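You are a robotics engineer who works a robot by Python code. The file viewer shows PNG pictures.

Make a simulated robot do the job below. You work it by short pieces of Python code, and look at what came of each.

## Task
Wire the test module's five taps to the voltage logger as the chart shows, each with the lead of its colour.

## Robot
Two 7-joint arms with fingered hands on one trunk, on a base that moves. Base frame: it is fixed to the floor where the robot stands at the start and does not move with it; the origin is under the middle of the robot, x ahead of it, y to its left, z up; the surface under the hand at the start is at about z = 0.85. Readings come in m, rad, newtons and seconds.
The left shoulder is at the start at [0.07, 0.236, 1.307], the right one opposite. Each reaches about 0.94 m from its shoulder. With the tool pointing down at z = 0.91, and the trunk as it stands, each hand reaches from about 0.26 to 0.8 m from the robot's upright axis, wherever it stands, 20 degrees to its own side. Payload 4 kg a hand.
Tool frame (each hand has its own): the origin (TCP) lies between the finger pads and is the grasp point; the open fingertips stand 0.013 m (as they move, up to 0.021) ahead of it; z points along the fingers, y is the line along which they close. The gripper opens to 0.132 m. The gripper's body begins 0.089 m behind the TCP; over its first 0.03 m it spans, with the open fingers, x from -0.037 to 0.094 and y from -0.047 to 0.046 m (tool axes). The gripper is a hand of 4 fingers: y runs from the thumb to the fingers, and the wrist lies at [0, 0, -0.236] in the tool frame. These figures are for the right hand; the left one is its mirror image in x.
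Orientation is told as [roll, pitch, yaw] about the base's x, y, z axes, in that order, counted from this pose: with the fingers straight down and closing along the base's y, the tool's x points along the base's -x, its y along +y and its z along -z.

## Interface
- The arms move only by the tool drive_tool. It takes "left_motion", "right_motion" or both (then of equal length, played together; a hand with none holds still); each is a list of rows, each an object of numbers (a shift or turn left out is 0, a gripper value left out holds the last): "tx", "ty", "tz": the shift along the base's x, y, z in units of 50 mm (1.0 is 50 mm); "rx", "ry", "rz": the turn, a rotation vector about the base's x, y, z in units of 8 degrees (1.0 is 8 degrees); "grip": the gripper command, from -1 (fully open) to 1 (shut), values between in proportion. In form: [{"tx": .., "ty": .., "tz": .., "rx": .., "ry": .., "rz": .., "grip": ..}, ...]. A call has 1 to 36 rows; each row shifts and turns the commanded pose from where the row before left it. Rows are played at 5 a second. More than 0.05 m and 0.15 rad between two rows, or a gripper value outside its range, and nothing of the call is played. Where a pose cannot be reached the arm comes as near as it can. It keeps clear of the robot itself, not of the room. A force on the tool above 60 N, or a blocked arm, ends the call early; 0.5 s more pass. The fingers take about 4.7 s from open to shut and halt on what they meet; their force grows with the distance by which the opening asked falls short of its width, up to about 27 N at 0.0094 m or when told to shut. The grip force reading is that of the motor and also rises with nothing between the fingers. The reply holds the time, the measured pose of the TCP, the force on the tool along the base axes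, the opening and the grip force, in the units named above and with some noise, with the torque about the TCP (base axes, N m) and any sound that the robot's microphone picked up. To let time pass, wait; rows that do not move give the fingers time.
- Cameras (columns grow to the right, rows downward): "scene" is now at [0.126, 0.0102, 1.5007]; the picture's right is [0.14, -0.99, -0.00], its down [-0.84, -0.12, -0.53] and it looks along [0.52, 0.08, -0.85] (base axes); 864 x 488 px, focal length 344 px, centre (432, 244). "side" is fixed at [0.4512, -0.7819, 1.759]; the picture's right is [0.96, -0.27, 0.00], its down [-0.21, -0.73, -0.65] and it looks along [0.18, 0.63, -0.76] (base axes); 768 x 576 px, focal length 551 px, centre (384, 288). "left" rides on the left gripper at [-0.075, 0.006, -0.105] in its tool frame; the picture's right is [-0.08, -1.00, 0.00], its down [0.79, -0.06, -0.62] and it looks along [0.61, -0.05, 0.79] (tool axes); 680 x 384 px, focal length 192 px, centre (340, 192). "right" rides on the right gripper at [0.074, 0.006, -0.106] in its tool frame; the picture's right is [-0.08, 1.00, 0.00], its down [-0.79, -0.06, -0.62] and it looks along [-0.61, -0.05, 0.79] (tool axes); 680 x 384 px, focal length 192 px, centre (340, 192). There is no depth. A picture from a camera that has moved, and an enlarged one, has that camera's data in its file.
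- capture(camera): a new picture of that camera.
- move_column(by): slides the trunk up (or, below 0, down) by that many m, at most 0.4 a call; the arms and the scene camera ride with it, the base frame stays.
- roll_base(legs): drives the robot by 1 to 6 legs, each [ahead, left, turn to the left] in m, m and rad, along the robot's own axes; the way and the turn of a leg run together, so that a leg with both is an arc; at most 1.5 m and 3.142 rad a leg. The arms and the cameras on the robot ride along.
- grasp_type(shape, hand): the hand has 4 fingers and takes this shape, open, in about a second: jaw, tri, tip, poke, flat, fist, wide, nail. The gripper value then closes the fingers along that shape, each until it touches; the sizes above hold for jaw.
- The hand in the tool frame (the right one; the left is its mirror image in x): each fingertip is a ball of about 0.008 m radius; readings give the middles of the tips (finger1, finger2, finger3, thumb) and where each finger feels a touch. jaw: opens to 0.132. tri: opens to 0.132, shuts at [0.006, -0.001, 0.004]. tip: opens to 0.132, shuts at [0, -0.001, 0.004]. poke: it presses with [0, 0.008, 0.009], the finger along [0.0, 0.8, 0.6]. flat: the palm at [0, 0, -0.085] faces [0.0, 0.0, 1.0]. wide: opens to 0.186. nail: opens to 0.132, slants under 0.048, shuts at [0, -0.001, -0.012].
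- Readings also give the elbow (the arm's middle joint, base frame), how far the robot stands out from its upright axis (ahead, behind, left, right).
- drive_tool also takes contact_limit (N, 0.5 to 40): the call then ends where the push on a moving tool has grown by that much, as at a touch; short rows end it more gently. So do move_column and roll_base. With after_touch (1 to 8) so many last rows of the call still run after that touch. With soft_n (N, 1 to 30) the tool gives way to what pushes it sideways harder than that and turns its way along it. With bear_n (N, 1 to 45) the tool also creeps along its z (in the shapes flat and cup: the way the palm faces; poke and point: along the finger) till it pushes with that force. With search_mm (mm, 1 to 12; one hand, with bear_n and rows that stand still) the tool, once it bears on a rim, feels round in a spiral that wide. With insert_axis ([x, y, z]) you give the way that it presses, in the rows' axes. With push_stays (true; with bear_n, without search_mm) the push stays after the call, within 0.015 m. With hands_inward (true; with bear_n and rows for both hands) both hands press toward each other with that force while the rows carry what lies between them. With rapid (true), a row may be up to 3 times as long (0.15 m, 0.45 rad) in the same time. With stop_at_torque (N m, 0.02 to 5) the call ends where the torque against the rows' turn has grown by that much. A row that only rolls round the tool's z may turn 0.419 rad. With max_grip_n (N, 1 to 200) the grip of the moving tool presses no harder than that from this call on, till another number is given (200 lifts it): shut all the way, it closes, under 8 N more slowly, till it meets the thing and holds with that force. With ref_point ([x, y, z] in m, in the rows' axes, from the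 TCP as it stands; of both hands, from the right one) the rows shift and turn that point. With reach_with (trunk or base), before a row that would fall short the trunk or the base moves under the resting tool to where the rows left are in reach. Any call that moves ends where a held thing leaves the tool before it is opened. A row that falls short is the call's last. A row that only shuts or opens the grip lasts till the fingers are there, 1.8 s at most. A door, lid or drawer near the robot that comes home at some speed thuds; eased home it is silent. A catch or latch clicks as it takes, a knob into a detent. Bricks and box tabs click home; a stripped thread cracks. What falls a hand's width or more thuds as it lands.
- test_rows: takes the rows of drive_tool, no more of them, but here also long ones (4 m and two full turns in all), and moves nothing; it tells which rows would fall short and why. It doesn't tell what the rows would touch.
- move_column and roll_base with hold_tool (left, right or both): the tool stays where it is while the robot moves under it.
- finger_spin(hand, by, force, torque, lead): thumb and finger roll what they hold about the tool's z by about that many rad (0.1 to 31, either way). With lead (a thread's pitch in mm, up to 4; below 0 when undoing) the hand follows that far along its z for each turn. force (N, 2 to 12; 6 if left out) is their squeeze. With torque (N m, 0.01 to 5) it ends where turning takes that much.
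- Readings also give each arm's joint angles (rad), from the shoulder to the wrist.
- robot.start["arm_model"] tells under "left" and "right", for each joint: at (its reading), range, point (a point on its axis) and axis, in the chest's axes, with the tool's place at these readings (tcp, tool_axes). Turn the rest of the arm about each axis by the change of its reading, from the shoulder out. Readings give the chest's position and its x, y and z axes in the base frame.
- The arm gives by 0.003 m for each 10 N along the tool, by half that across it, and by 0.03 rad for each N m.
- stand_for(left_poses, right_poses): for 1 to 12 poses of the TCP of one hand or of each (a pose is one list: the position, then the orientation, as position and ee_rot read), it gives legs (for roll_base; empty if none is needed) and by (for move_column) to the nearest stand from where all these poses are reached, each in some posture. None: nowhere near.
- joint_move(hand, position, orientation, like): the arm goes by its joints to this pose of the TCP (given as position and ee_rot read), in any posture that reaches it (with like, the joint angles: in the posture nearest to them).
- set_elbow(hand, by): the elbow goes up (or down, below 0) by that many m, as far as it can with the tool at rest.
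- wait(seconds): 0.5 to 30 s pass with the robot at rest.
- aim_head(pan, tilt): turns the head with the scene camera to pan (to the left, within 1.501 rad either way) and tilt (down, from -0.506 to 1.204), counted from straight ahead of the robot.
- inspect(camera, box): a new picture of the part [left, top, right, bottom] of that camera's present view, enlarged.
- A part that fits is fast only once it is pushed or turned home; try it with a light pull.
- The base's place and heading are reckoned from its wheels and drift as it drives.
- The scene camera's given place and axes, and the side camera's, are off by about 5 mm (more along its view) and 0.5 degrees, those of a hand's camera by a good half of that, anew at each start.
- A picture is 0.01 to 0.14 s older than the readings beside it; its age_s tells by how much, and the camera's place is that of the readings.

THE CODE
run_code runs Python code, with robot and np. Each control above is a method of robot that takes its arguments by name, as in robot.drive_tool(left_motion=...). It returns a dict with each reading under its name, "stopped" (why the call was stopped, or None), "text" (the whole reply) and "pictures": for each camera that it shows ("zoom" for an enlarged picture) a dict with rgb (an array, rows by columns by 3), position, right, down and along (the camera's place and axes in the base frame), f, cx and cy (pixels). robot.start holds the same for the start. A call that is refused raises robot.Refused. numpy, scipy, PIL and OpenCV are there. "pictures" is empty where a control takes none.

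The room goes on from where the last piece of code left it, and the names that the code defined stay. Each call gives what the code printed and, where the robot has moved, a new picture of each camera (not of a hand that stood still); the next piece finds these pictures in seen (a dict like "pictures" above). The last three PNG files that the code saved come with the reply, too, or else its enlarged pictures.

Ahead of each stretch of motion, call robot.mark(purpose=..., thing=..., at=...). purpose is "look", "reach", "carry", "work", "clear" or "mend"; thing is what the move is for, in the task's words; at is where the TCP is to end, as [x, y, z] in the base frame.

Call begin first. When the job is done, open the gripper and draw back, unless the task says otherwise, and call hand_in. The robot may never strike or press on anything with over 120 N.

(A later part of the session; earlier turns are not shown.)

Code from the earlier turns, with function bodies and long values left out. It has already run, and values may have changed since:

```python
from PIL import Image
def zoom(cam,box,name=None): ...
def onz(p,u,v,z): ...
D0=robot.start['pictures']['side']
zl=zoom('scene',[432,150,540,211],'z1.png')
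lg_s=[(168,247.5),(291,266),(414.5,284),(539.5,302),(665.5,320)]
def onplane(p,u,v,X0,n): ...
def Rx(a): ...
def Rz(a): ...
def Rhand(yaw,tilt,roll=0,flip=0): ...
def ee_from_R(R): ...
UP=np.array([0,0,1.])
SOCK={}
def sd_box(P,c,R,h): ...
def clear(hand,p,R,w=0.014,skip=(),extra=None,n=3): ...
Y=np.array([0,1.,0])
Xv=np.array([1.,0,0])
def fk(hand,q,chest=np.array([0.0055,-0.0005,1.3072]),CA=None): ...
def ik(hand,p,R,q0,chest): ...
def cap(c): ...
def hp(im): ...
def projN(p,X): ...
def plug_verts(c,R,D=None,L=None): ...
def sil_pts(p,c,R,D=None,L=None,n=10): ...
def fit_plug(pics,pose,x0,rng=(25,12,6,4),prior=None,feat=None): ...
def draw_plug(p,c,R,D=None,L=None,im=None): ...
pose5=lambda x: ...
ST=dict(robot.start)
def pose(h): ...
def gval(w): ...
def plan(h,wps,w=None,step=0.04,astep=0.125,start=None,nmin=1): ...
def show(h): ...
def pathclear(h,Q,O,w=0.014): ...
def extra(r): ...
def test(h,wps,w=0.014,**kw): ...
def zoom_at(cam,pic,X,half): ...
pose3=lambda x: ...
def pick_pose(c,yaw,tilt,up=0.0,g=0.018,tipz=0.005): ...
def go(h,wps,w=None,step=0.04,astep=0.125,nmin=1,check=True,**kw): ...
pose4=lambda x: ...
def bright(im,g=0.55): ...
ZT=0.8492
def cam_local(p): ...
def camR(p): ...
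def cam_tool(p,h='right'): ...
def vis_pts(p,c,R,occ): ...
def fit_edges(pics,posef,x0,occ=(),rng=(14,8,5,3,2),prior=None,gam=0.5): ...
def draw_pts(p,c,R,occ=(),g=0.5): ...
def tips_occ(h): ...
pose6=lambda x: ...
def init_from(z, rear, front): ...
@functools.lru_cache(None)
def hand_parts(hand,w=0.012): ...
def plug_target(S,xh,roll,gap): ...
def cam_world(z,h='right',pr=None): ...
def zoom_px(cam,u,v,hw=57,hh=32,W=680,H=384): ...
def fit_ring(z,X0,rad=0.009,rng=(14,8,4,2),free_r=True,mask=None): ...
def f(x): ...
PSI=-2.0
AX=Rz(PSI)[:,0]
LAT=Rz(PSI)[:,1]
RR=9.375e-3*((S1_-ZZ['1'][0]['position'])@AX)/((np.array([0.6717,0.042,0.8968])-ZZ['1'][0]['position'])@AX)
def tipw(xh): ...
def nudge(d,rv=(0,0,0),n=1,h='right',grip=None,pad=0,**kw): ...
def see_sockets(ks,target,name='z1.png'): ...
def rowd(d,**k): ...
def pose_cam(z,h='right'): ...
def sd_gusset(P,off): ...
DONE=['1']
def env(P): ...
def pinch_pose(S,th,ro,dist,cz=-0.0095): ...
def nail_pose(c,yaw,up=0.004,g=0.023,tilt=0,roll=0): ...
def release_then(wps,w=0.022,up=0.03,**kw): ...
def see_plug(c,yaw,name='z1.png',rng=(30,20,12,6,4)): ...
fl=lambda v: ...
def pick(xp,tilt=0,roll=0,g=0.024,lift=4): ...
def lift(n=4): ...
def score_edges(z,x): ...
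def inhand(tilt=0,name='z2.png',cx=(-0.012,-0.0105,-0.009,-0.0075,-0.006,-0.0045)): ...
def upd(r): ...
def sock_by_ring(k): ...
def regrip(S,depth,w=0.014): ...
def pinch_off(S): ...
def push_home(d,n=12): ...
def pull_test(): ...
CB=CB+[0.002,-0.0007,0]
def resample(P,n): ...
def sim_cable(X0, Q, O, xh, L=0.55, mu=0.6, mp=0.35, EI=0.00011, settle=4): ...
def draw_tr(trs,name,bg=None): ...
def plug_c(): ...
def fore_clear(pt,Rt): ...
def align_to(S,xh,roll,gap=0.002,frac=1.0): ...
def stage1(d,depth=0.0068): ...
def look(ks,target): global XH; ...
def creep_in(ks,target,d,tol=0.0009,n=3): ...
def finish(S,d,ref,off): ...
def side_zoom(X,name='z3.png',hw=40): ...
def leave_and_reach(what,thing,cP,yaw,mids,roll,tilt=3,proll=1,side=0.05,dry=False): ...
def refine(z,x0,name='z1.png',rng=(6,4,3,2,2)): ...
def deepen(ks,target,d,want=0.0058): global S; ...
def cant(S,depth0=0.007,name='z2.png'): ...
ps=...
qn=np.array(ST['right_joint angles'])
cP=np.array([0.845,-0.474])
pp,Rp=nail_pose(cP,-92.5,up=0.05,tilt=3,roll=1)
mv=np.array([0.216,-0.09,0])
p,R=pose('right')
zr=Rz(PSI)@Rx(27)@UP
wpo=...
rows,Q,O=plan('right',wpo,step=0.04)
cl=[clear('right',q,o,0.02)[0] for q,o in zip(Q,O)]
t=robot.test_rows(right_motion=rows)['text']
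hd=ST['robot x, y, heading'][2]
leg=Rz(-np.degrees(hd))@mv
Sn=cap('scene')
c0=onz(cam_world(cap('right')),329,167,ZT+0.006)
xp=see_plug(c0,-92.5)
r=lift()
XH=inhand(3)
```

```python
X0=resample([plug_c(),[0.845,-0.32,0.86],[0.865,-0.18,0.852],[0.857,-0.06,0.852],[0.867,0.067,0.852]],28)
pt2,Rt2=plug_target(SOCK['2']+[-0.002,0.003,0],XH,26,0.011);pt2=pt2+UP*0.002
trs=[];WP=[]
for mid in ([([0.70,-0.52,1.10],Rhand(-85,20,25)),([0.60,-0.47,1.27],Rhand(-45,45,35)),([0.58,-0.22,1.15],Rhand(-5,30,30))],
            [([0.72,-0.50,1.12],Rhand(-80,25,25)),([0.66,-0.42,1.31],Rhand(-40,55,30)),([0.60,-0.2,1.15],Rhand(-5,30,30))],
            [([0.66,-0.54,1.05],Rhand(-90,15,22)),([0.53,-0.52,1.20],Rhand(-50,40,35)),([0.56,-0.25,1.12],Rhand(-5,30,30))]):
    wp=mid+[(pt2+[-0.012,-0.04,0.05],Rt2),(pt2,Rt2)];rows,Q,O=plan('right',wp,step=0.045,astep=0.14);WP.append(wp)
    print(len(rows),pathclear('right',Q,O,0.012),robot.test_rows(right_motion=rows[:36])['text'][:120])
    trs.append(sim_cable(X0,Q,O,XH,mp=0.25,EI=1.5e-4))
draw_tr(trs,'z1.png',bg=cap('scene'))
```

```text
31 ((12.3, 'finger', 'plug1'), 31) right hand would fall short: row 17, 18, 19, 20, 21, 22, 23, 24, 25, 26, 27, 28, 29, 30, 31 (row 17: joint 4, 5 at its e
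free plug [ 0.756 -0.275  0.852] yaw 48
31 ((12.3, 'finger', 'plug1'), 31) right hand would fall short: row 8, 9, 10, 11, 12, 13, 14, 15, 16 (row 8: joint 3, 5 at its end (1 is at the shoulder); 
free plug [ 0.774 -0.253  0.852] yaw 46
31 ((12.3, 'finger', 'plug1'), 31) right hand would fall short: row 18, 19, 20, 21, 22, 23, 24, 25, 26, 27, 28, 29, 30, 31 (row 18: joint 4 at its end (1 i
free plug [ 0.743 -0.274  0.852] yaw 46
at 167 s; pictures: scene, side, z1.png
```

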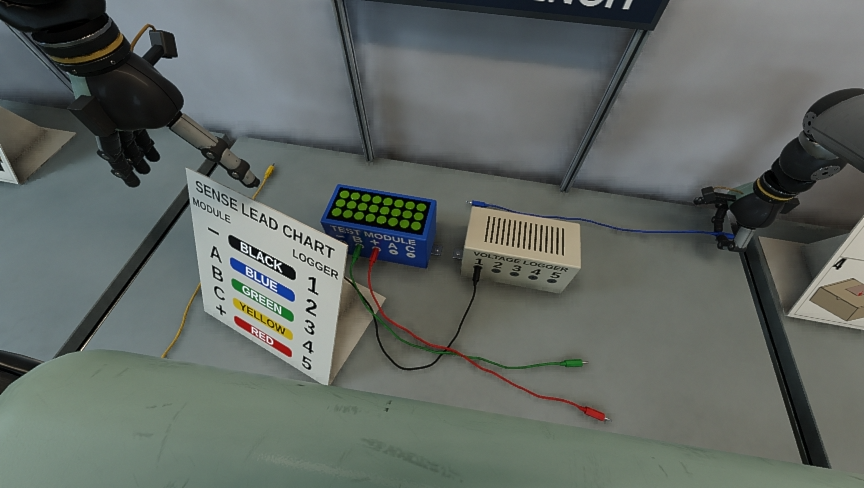

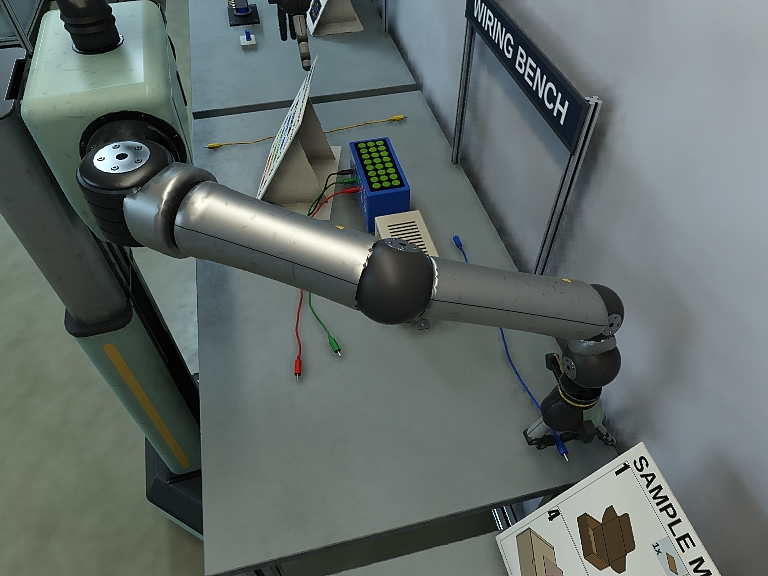

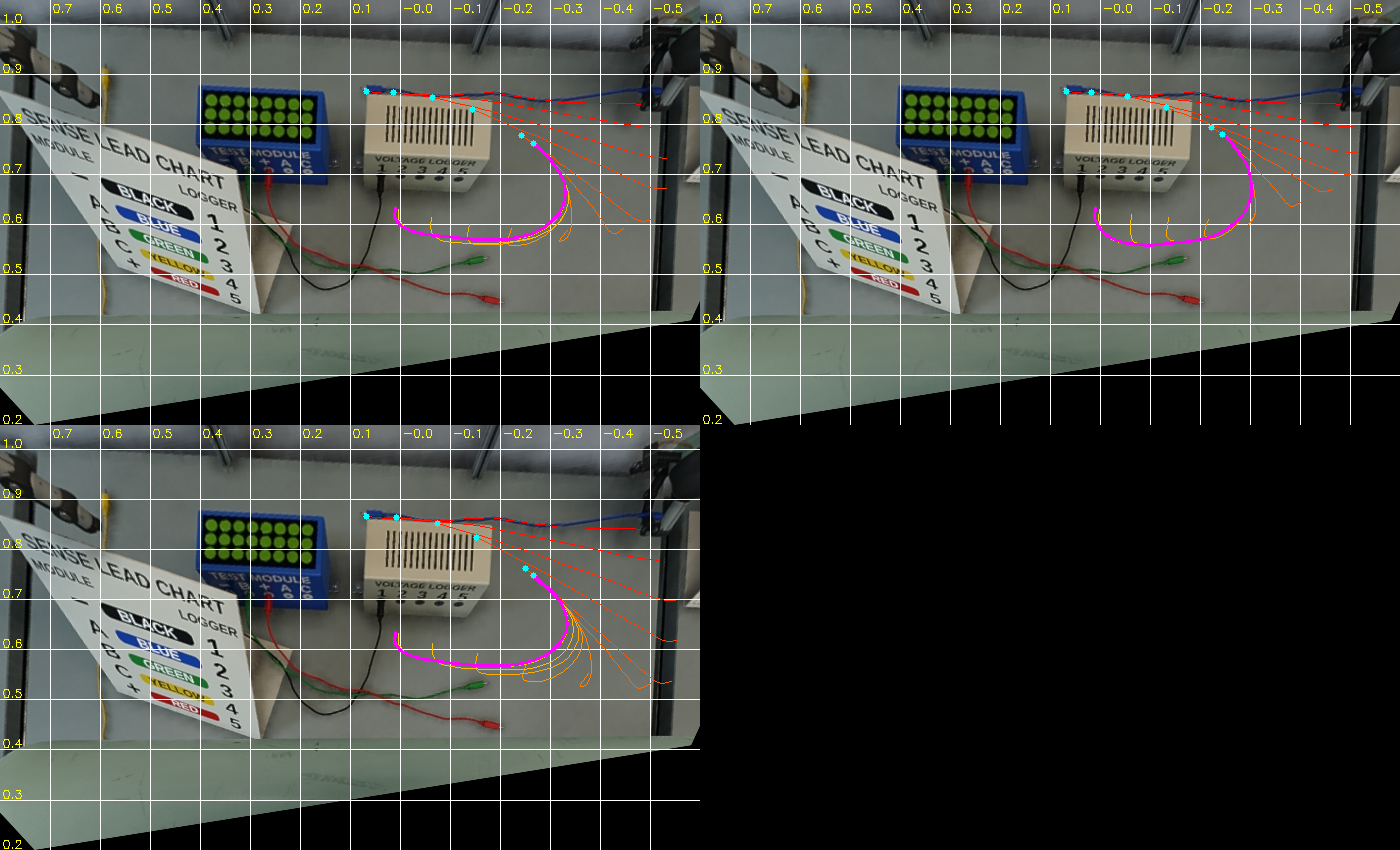

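```python
trs=[];WP=[]
def card_clear(Q,O):
    best=1
    for q,o in zip(Q,O):
        v=np.vstack(list(hand_parts('right',0.012).values()));P=v[:,:3]@o.T+q
        best=min(best,(sd_box(P,np.array([0.766,-0.83,0.983]),np.stack([Y,Xv*0.5+UP*0.866,np.cross(Y,Xv*0.5+UP*0.866)],1),np.array([0.255,0.152,0.005]))-v[:,3]).min())
    return round(best,3)
for mid in ([([0.68,-0.53,1.04],Rhand(-90,15,22)),([0.57,-0.57,1.20],Rhand(-55,35,35)),([0.60,-0.30,1.07],Rhand(-8,12,30))],
            [([0.68,-0.53,1.04],Rhand(-90,15,22)),([0.56,-0.55,1.23],Rhand(-50,35,38)),([0.60,-0.28,1.08],Rhand(-5,10,32))],
            [([0.66,-0.55,1.02],Rhand(-90,15,22)),([0.54,-0.62,1.16],Rhand(-55,30,35)),([0.59,-0.32,1.05],Rhand(-8,10,30))]):
    wp=mid+[(pt2+[-0.012,-0.04,0.05],Rt2),(pt2,Rt2)];rows,Q,O=plan('right',wp,step=0.045,astep=0.14);WP.append(wp)
    print(len(rows),pathclear('right',Q,O,0.012),card_clear(Q,O),robot.test_rows(right_motion=rows[:36])['text'][:120])
    trs.append(sim_cable(X0,Q,O,XH,mp=0.25,EI=1.5e-4))
draw_tr(trs,'z1.png',bg=cap('scene'))
```

```text
33 ((12.3, 'finger', 'plug1'), 33) 0.025 every row is in reach
right fingertips at the last pose, as now bent (base frame): [[0.596, 0.096, 0.937], [0.615, 0.019
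free plug [ 0.742 -0.293  0.852] yaw 56
34 ((12.3, 'finger', 'plug1'), 34) 0.023 every row is in reach
right fingertips at the last pose, as now bent (base frame): [[0.596, 0.097, 0.937], [0.615, 0.02,
free plug [ 0.728 -0.305  0.852] yaw 52
34 ((12.3, 'finger', 'plug1'), 34) 0.015 every row is in reach
right fingertips at the last pose, as now bent (base frame): [[0.596, 0.097, 0.937], [0.615, 0.02,
free plug [ 0.73  -0.315  0.852] yaw 56
at 167 s; pictures: scene, side, z1.png
```

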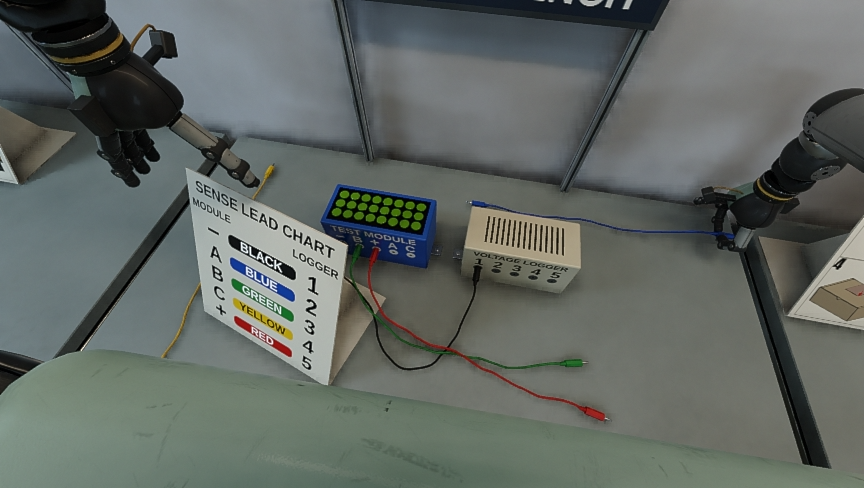

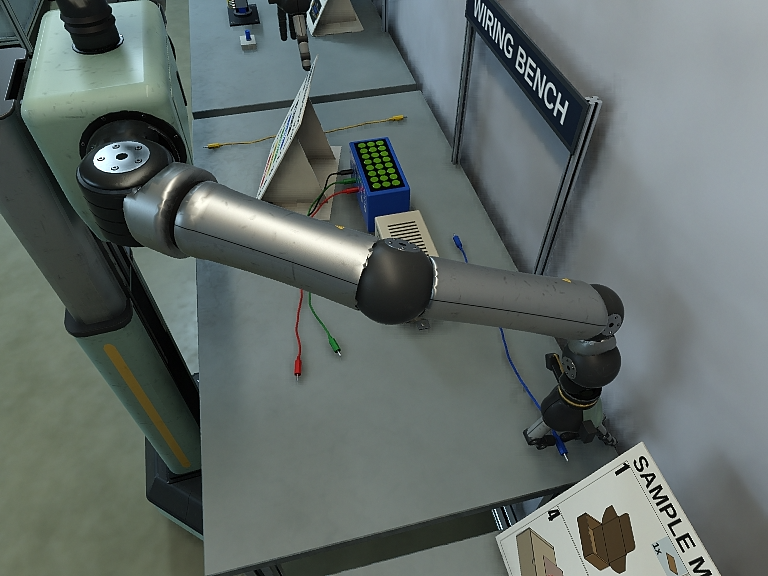

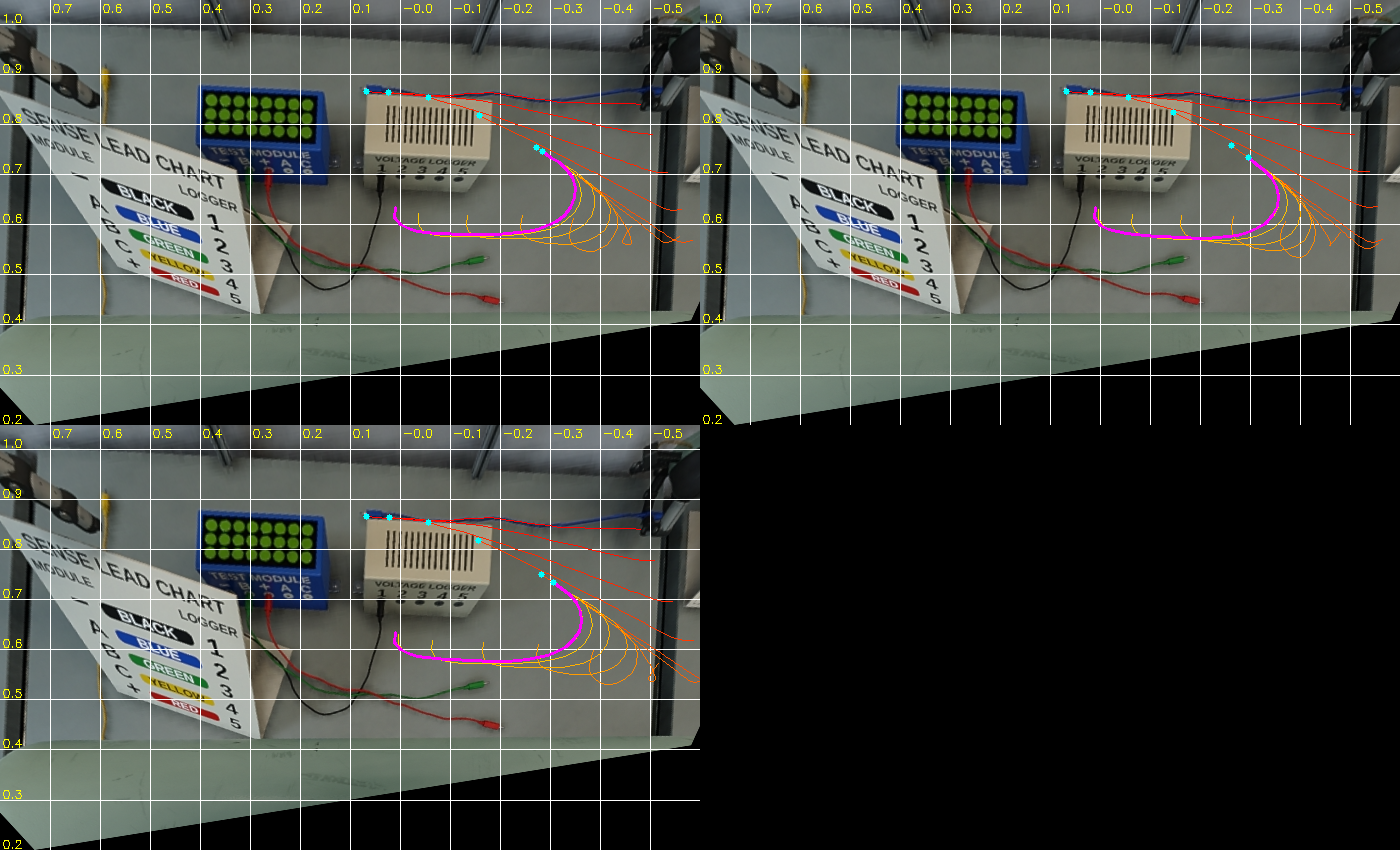

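```python
wp=[([0.68,-0.50,1.04],Rhand(-90,15,22))]+WP[1][1:]
rows,Q,O=plan('right',wp,step=0.045,astep=0.14);print(len(rows),card_clear(Q,O))
r=go('right',wp,step=0.045,astep=0.14)
S,d=look('23','2')
```

```text
34 0.052
  * right_touch [None, [0.0003, 0.0049, -0.0107], None, [0.0003, -0.0068, -0.0106]]
  * right joints allow a turn about the tool's z of [1.745, -4.363]
right pos [0.615, 0.0149, 0.8974] rot [0.4613, -0.0651, -0.0751] F [0.6, -0.5, -0.6] w 0.0065 fF 5.3 q [1.129, 0.843, -1.522, 2.199, -1.012, -0.351, 1.225] stopped None t 175.2
  err mm [-0.7 -1.1  3.1] deg [ 0.34 -0.13 -0.14]
inhand c mm [-9.1 -0.9 -8.5] yaw,pitch,roll [ 0.9  5.2 -1.7] res 0.23 106 tip [-38.   -0.4  -5.8]
   2 by ring size [-0.3  2.2  1.1] on plane [0.1 2.3 0.9] 0.03
   3 by ring size [-0.4  2.2  1.1] on plane [0.1 2.1 0.8] 0.23
shift [-0.3  2.2  1.1] res 0.06 | socket-tip: gap 13.8 left -0.81 up -3.38 | plug yaw 0.8 pitch-up -0.6
at 175 s; pictures: scene, right, side, z2.png, z1.png
```

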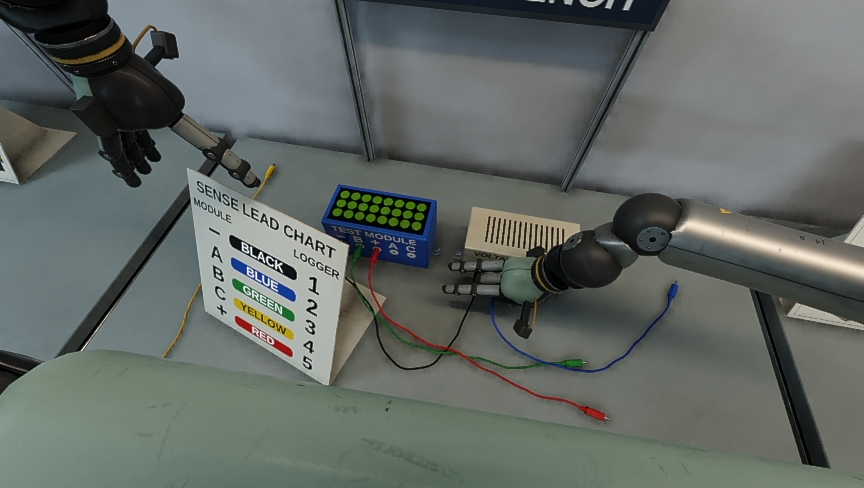

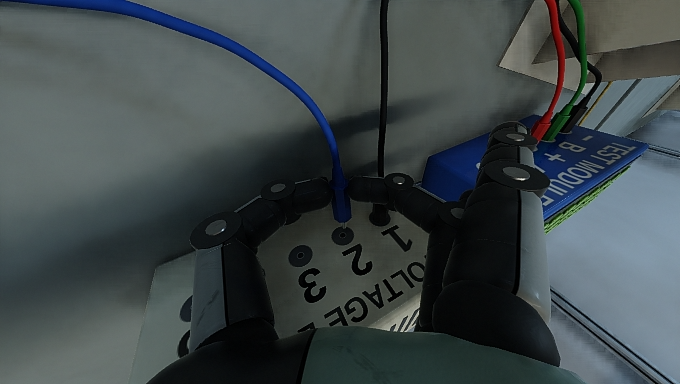

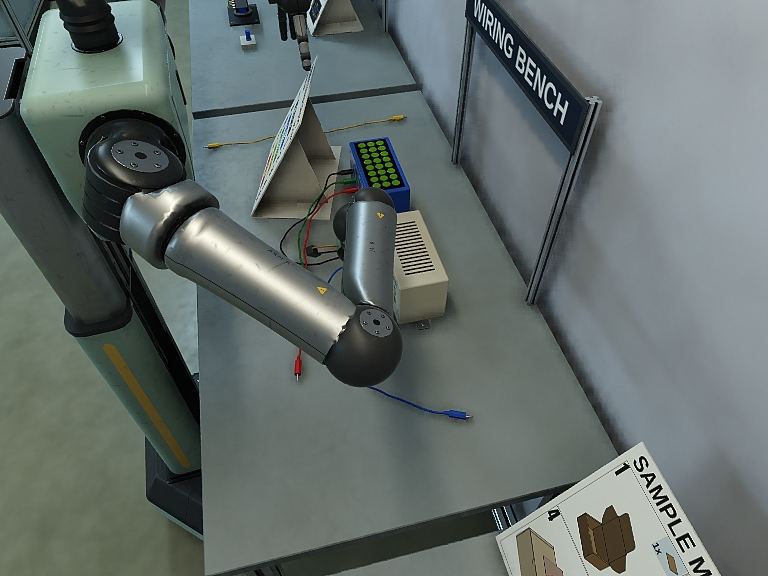

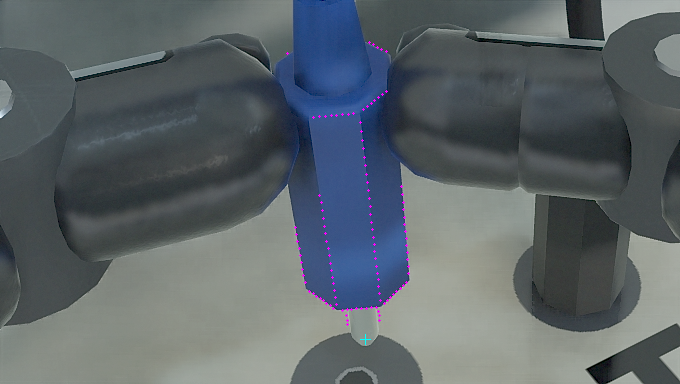

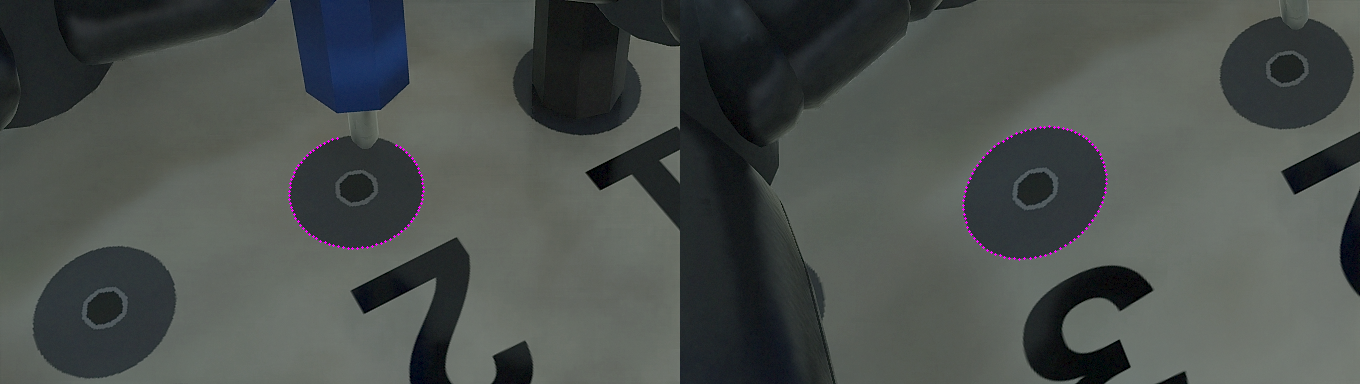

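```python
for k in SOCK: SOCK[k]=SOCK[k]+[-0.0003,0.002,0.0005]
CB=CB+[0,0.002,0]
def creep_in(ks,target,d,tol=0.00105,n=3):
    for i in range(n):
        c=d-AX*(d@AX)
        if np.linalg.norm(c)<tol and d@AX<0.0036: return True,d
        adv=max(0,d@AX-0.0022) if (i==0 or d@AX>0.003) else max(0,min(0.0008,d@AX-0.001))
        m=3 if adv>0.006 else 2
        upd(robot.drive_tool(right_motion=[rowd((c*(0.9 if i==0 else 0.75)+AX*adv)/m)]*m));S,d=look(ks,target)
    return np.linalg.norm(d-AX*(d@AX))<0.0013,d
robot.mark(purpose='work',thing='blue lead into logger 2',at=[0.635,0.013,0.894])
ok,d=creep_in('23','2',d)
if ok:
    r=stage1(d,depth=0.0068);S,d=look('23','2');d=deepen('23','2',d)
```

```text
inhand c mm [-9.1 -0.8 -8.4] yaw,pitch,roll [ 0.9  5.5 -1.3] res 0.24 108 tip [-37.9  -0.4  -5.7]
   2 by ring size [ 0.8 -0.   0.1] on plane [-0.  -0.2  0.6] 0.22
   3 by ring size [ 0.7 -0.   0.2] on plane [0.  0.  0.7] 0.23
shift [ 0.8 -0.   0.1] res 0.23 | socket-tip: gap 2.7 left -1.39 up -0.53 | plug yaw 1.0 pitch-up -0.8
inhand c mm [-9.  -0.8 -8.5] yaw,pitch,roll [ 0.9  5.5 -1.3] res 0.25 110 tip [-37.9  -0.4  -5.7]
   2 by ring size [ 0.4 -0.2  0.4] on plane [-0.  -0.3  0.7] 0.01
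   3 by ring size [ 0.3 -0.2  0.5] on plane [-0.  -0.2  0.7] 0.24
shift [ 0.4 -0.2  0.4] res 0.05 | socket-tip: gap 1.2 left 0.10 up -0.19 | plug yaw 0.8 pitch-up -0.8
right pos [0.6367, 0.0125, 0.8945] rot [0.4577, -0.0653, -0.0731] F [-2.7, -0.5, -0.3] w 0.0067 fF 7.9 q [1.159, 0.833, -1.538, 2.133, -0.997, -0.304, 1.187] stopped None t 179.2
  * left_mean force [-0.17, 0.02, -0.13]
  * right_mean force [-2.68, 0.09, -0.22]
  * right_touch [None, [0.0, 0.005, -0.0113], None, [0.0, -0.0067, -0.0105]]
  * right joints allow a turn about the tool's z of [1.745, -4.363]
[-0.02, -0.07, 0.0]
inhand c mm [-8.8 -0.8 -8.4] yaw,pitch,roll [1.2 6.7 0.5] res 0.24 105 tip [-37.6  -0.2  -5. ]
   2 by ring size [ 0.8 -0.3  0.7] on plane [-0.  -0.5  1.3] 0.23
   3 by ring size [ 0.7 -0.3  0.8] on plane [-0.  -0.2  1.4] 0.23
shift [ 0.7 -0.3  0.8] res 0.32 | socket-tip: gap -6.9 left -0.26 up 0.36 | plug yaw 1.9 pitch-up -1.7
at 179 s; pictures: scene, right, side, z2.png, z1.png
```

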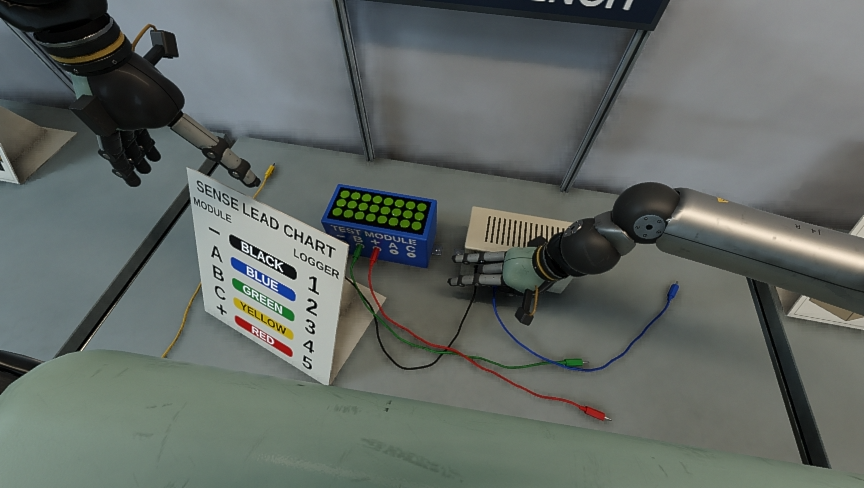

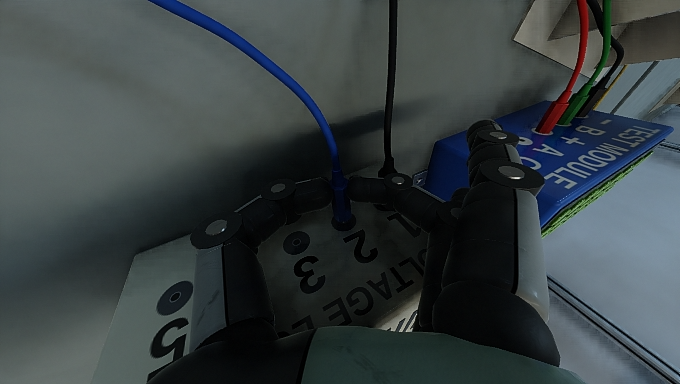

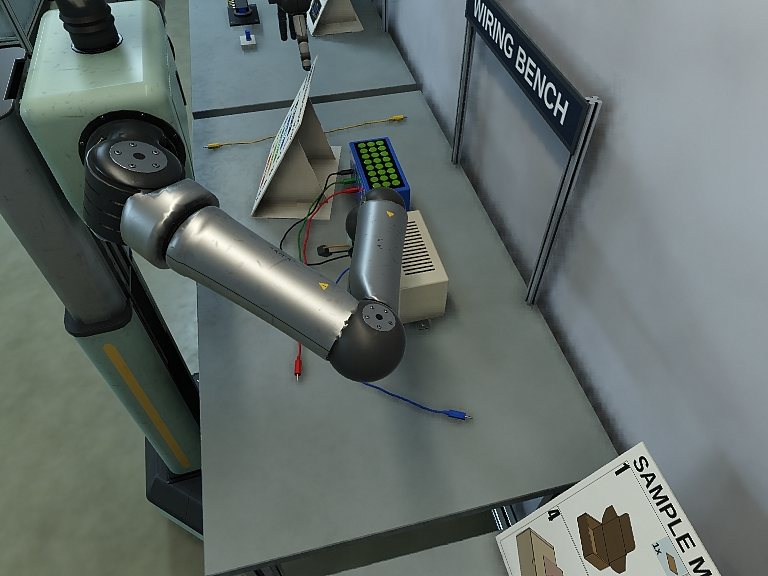

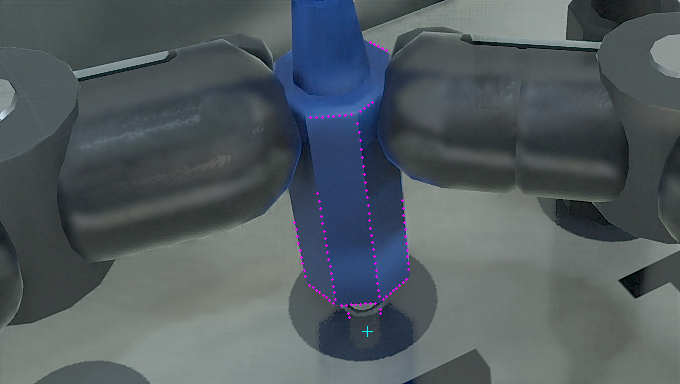

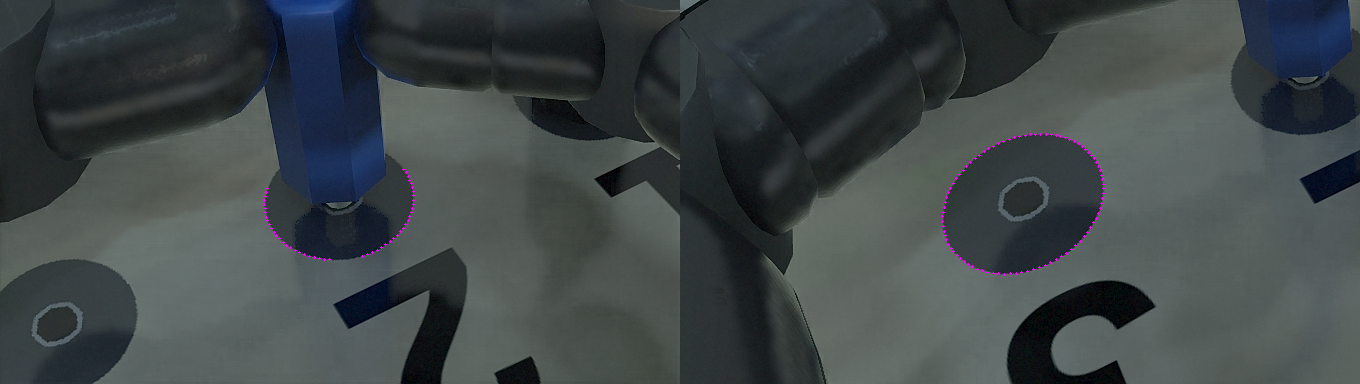

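```python
PINCH=np.array([0,-0.002,-0.0122])
def pinch_off(S):
    p,R=pose('right');T=[x for x in (ST.get('right_touch') or [None]*4)[1::2] if x is not None];m=np.mean(T,0) if len(T)==2 else PINCH
    m=np.array([0,0.5*m[1]-0.001,-0.0118+(m[2]+0.0118)*1.25]);d=S-(p+R@m);print('socket-pinch: dist %.1f left %.2f up %.2f'%(d@AX*1e3,d@LAT*1e3,d[2]*1e3));return d
def finish(S,d,ref,off,getS=None):
    getS=getS or (lambda:sock_by_ring(ref)+LAT*off)
    r=regrip(S,-d@AX)
    Sm=getS();d2=pinch_off(Sm);dep,corr=cant(Sm,-d@AX,name='z1.png');c=0.5*(corr+d2-AX*(d2@AX));print('corr',corr,c)
    T=[x for x in r.get('right_touch') or [] if x is not None]
    if len(T)<2 or np.linalg.norm(c)>0.0045: print('CHECK');return False
    r=push_home(c*1.2,n=int(round((d2@AX-0.0345+0.0055)/0.00125)))
    ok=r.get('heard') is not None
    if ok and 'right_mean force' in r: pull_test()
    z=cam_tool(zoom('right',[283,175,397,239]));Image.fromarray(bright(z['rgb'],0.5)).save('z2.png');return ok
print(finish(S,d,'3',0.036))
def scene_plug(uv,name='z3.png'):
    z=zoom_px('scene',*uv,48,27,864,488);Image.fromarray(z['rgb']).save(name);return z
zb=scene_plug((673,291))
```

```text
regrip move [-12.1   3.1  -2.9]
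right pos [0.6245, 0.019, 0.891] rot [0.459, -0.0635, -0.0759] F [-0.4, -0.6, 0.0] w 0.0006 fF 8.7 q [1.143, 0.827, -1.543, 2.162, -0.993, -0.34, 1.208] stopped None t 182.9
  * left_mean force [0.07, -0.1, -0.11]
  * right_mean force [-0.44, -0.15, 0.08]
  * right_touch [None, [-0.002, 0.001, -0.0098], None, [-0.0015, -0.0047, -0.0119]]
  * right joints allow a turn about the tool's z of [1.745, -4.363]
[[0.023, 0.0839, 0.0013], [0.0, 0.0065, -0.0115], [-0.0233, 0.089, -0.0013], [0.0001, -0.0115, -0.0125]]
socket-pinch: dist 43.3 left -1.90 up 1.38
    1.094 [ 6.3 -2.7  3.  25.9  0.   0.3]
    1.093 [ 6.3 -2.7  3.  25.9  0.   0.3]
    1.093 [ 6.3 -2.7  3.  25.9  0.   0.3]
rear in tool [  0.3  -2.  -10.1]
corr [-0.0001 -0.002   0.0023] [-0.0001 -0.002   0.0018]
right pos [0.6309, 0.0154, 0.8912] rot [0.4552, -0.0622, -0.0735] F [-0.5, -0.4, 1.4] w 0.0006 fF 8.2 q [1.145, 0.826, -1.536, 2.143, -1.0, -0.323, 1.196] stopped stopped in row 12 (right hand): the force on the tool changed by as much as was asked; the commanded pose now lies on the row's line, as far along as the tool got t 185.7
  * right_touch [None, [-0.0007, 0.0009, -0.0105], None, [-0.0008, -0.0049, -0.0103]]
  * right joints allow a turn about the tool's z of [1.745, -4.363]
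  * heard snap
  * stopped in row 12 (right hand) the force on the tool changed by as much as was asked; the commanded pose now lies on the row's line, as far along as the tool got
[0.02, -0.01, 0.04]
True
at 186 s; pictures: scene, right, side, z1.png, z2.png, z3.png
```

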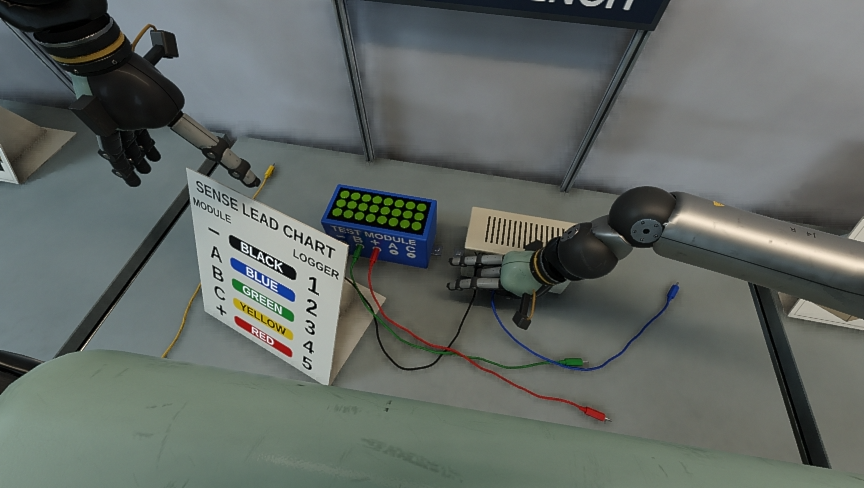

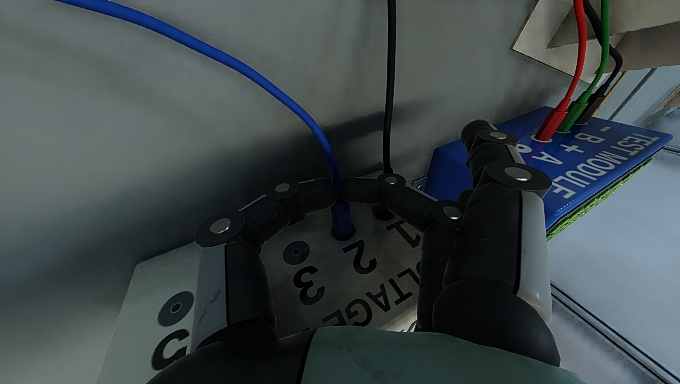

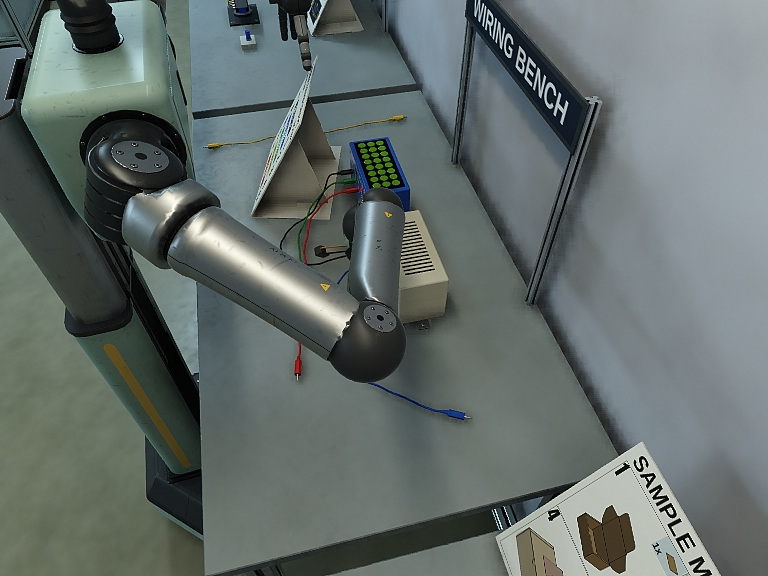

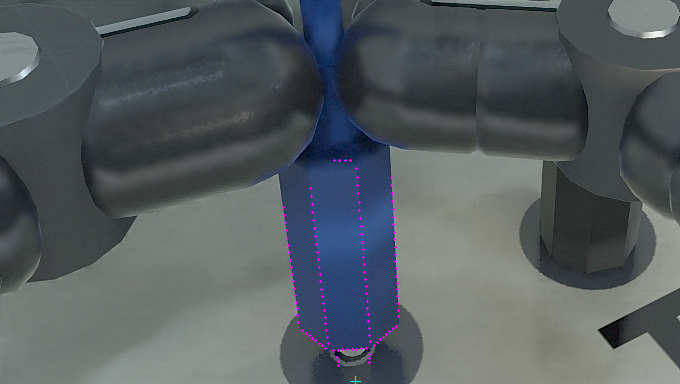

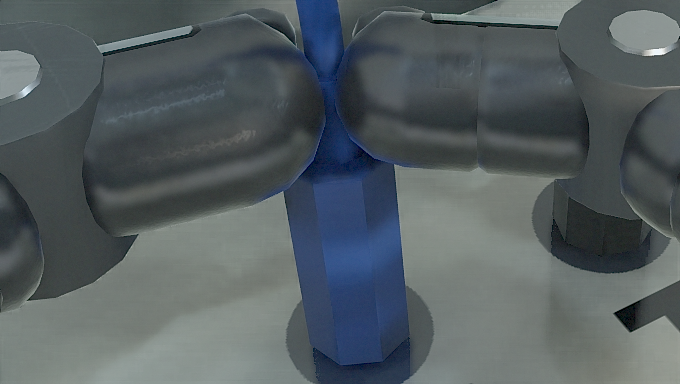

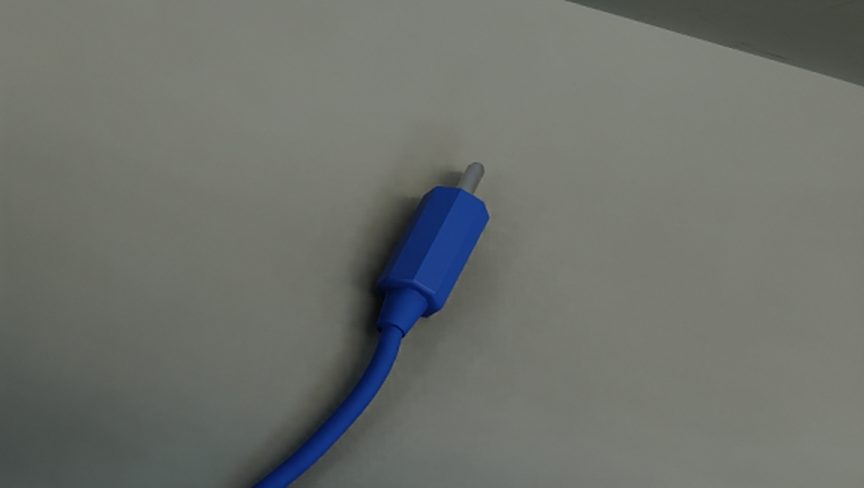

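```python
def pull_test():
    F=max(0,-np.array(ST['right_mean force'] if not ST['stopped'] else ST['right_contact_force'])@AX);dist=(F+3)/1750
    n=4 if dist>0.004 else 2
    r=upd(robot.drive_tool(right_motion=[rowd(-AX*dist/n)]*n+[{}]*3));show('right');extra(r);return r
pull_test()
dep,corr=cant(sock_by_ring('3')+LAT*0.036,0.0138,name='z2.png')
A=onz(zb,478,164,0.8565);B=onz(zb,392,332,0.8565);dd=A-B;cP=(B+dd*25/54)[:2];yw=np.degrees(np.arctan2(dd[1],dd[0]));print(cP,yw)
if dep>0.013:
    xp=leave_and_reach('blue plug in logger 2','blue lead, second plug',cP,yw,[([0.625,-0.2,0.96],Rhand(-8,3,12)),([0.69,-0.325,0.92],Rhand(yw,3,1))],26)
    DONE.append('2')
```

```text
right pos [0.6292, 0.0145, 0.8904] rot [0.4571, -0.0594, -0.074] F [4.9, -0.7, 1.6] w 0.0006 fF 8.1 q [1.145, 0.826, -1.536, 2.145, -1.0, -0.325, 1.197] stopped None t 186.9
  * left_mean force [0.23, 0.04, 0.22]
  * right_mean force [4.12, -0.69, 1.38]
  * right_touch [None, [-0.0011, 0.0009, -0.0105], None, [-0.0006, -0.0046, -0.0115]]
  * right joints allow a turn about the tool's z of [1.745, -4.363]
    1.012 [12.4 -1.1  3.2 23.6 -0.   0.1]
    1.012 [12.4 -1.1  3.2 23.6 -0.   0.1]
    1.012 [12.4 -1.1  3.2 23.6 -0.   0.1]
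rear in tool [ -0.1  -1.9 -10.1]
[ 0.7041 -0.3565] -31.098587291513972
at 187 s; pictures: scene, side, z2.png
```

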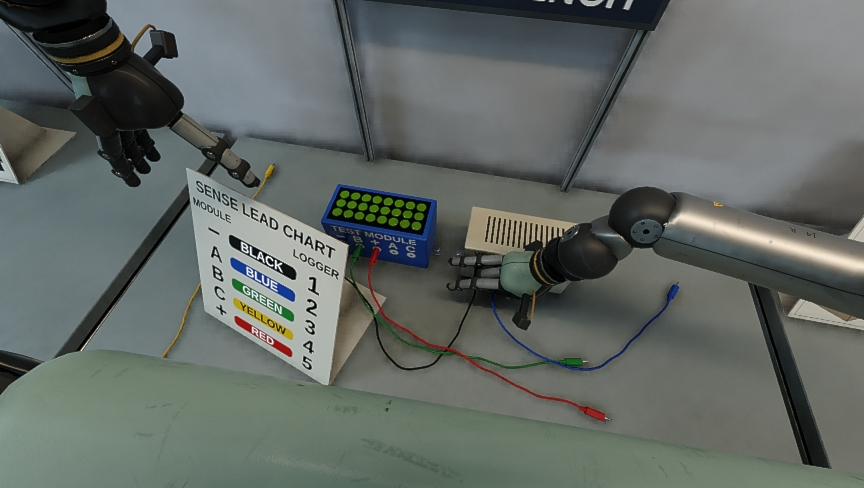

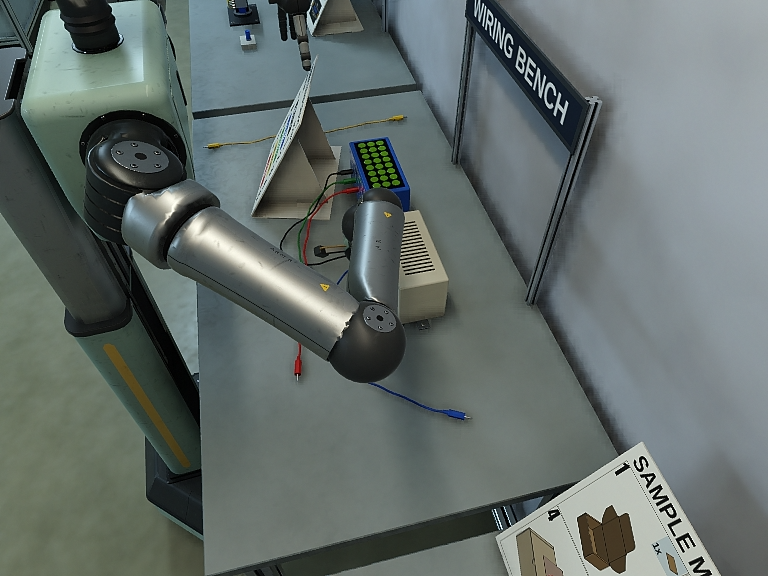

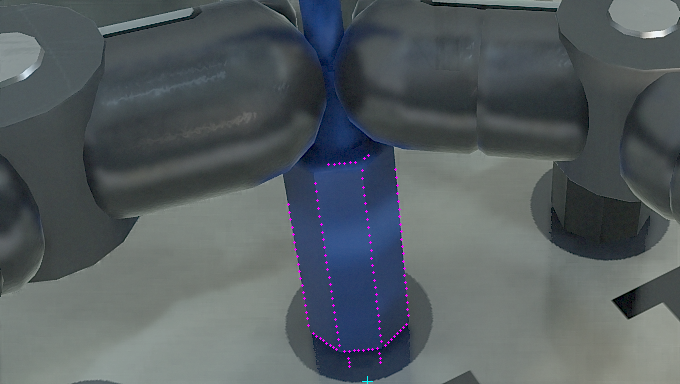

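```python
xp=leave_and_reach('blue plug in logger 2','blue lead, second plug',cP,yw,[([0.615,-0.2,0.96],Rhand(-8,3,12)),([0.68,-0.33,0.92],Rhand(yw,3,1))],26)
DONE.append('2');side_zoom(SOCK['2']);
zs_=zoom('scene',[450,250,546,304],'z2.png')
```

```text
13 [(4.6, 'finger', 'plug1'), (7.6, 'spare', 'logger'), (10.7, 'spare', 'logger'), (15.4, 'spare', 'logger')] (7.6, 'spare', 'logger') [(109.0, 'logger'), (123.5, 'logger'), (138.5, 'logger')]
right pos [0.6947, -0.3467, 0.8798] rot [0.0202, -0.0518, -0.5429] F [0.8, 0.6, -0.1] w 0.021 fF 0.0 q [1.243, 1.225, -1.506, 1.766, -1.306, -0.192, 1.07] stopped None t 192.4
  * right joints allow a turn about the tool's z of [1.92, -4.014]
[[0.0233, 0.1029, -0.0129], [-0.0002, 0.018, -0.0116], [-0.0226, 0.1028, -0.0118], [0.0002, -0.0196, -0.0127]]
plug [  0.7034  -0.3551 -31.3443] 0.52 free z [  0.7029  -0.3548   0.856  -31.3314] 0.49
at 192 s; pictures: scene, right, side, z1.png, z3.png, z2.png
```

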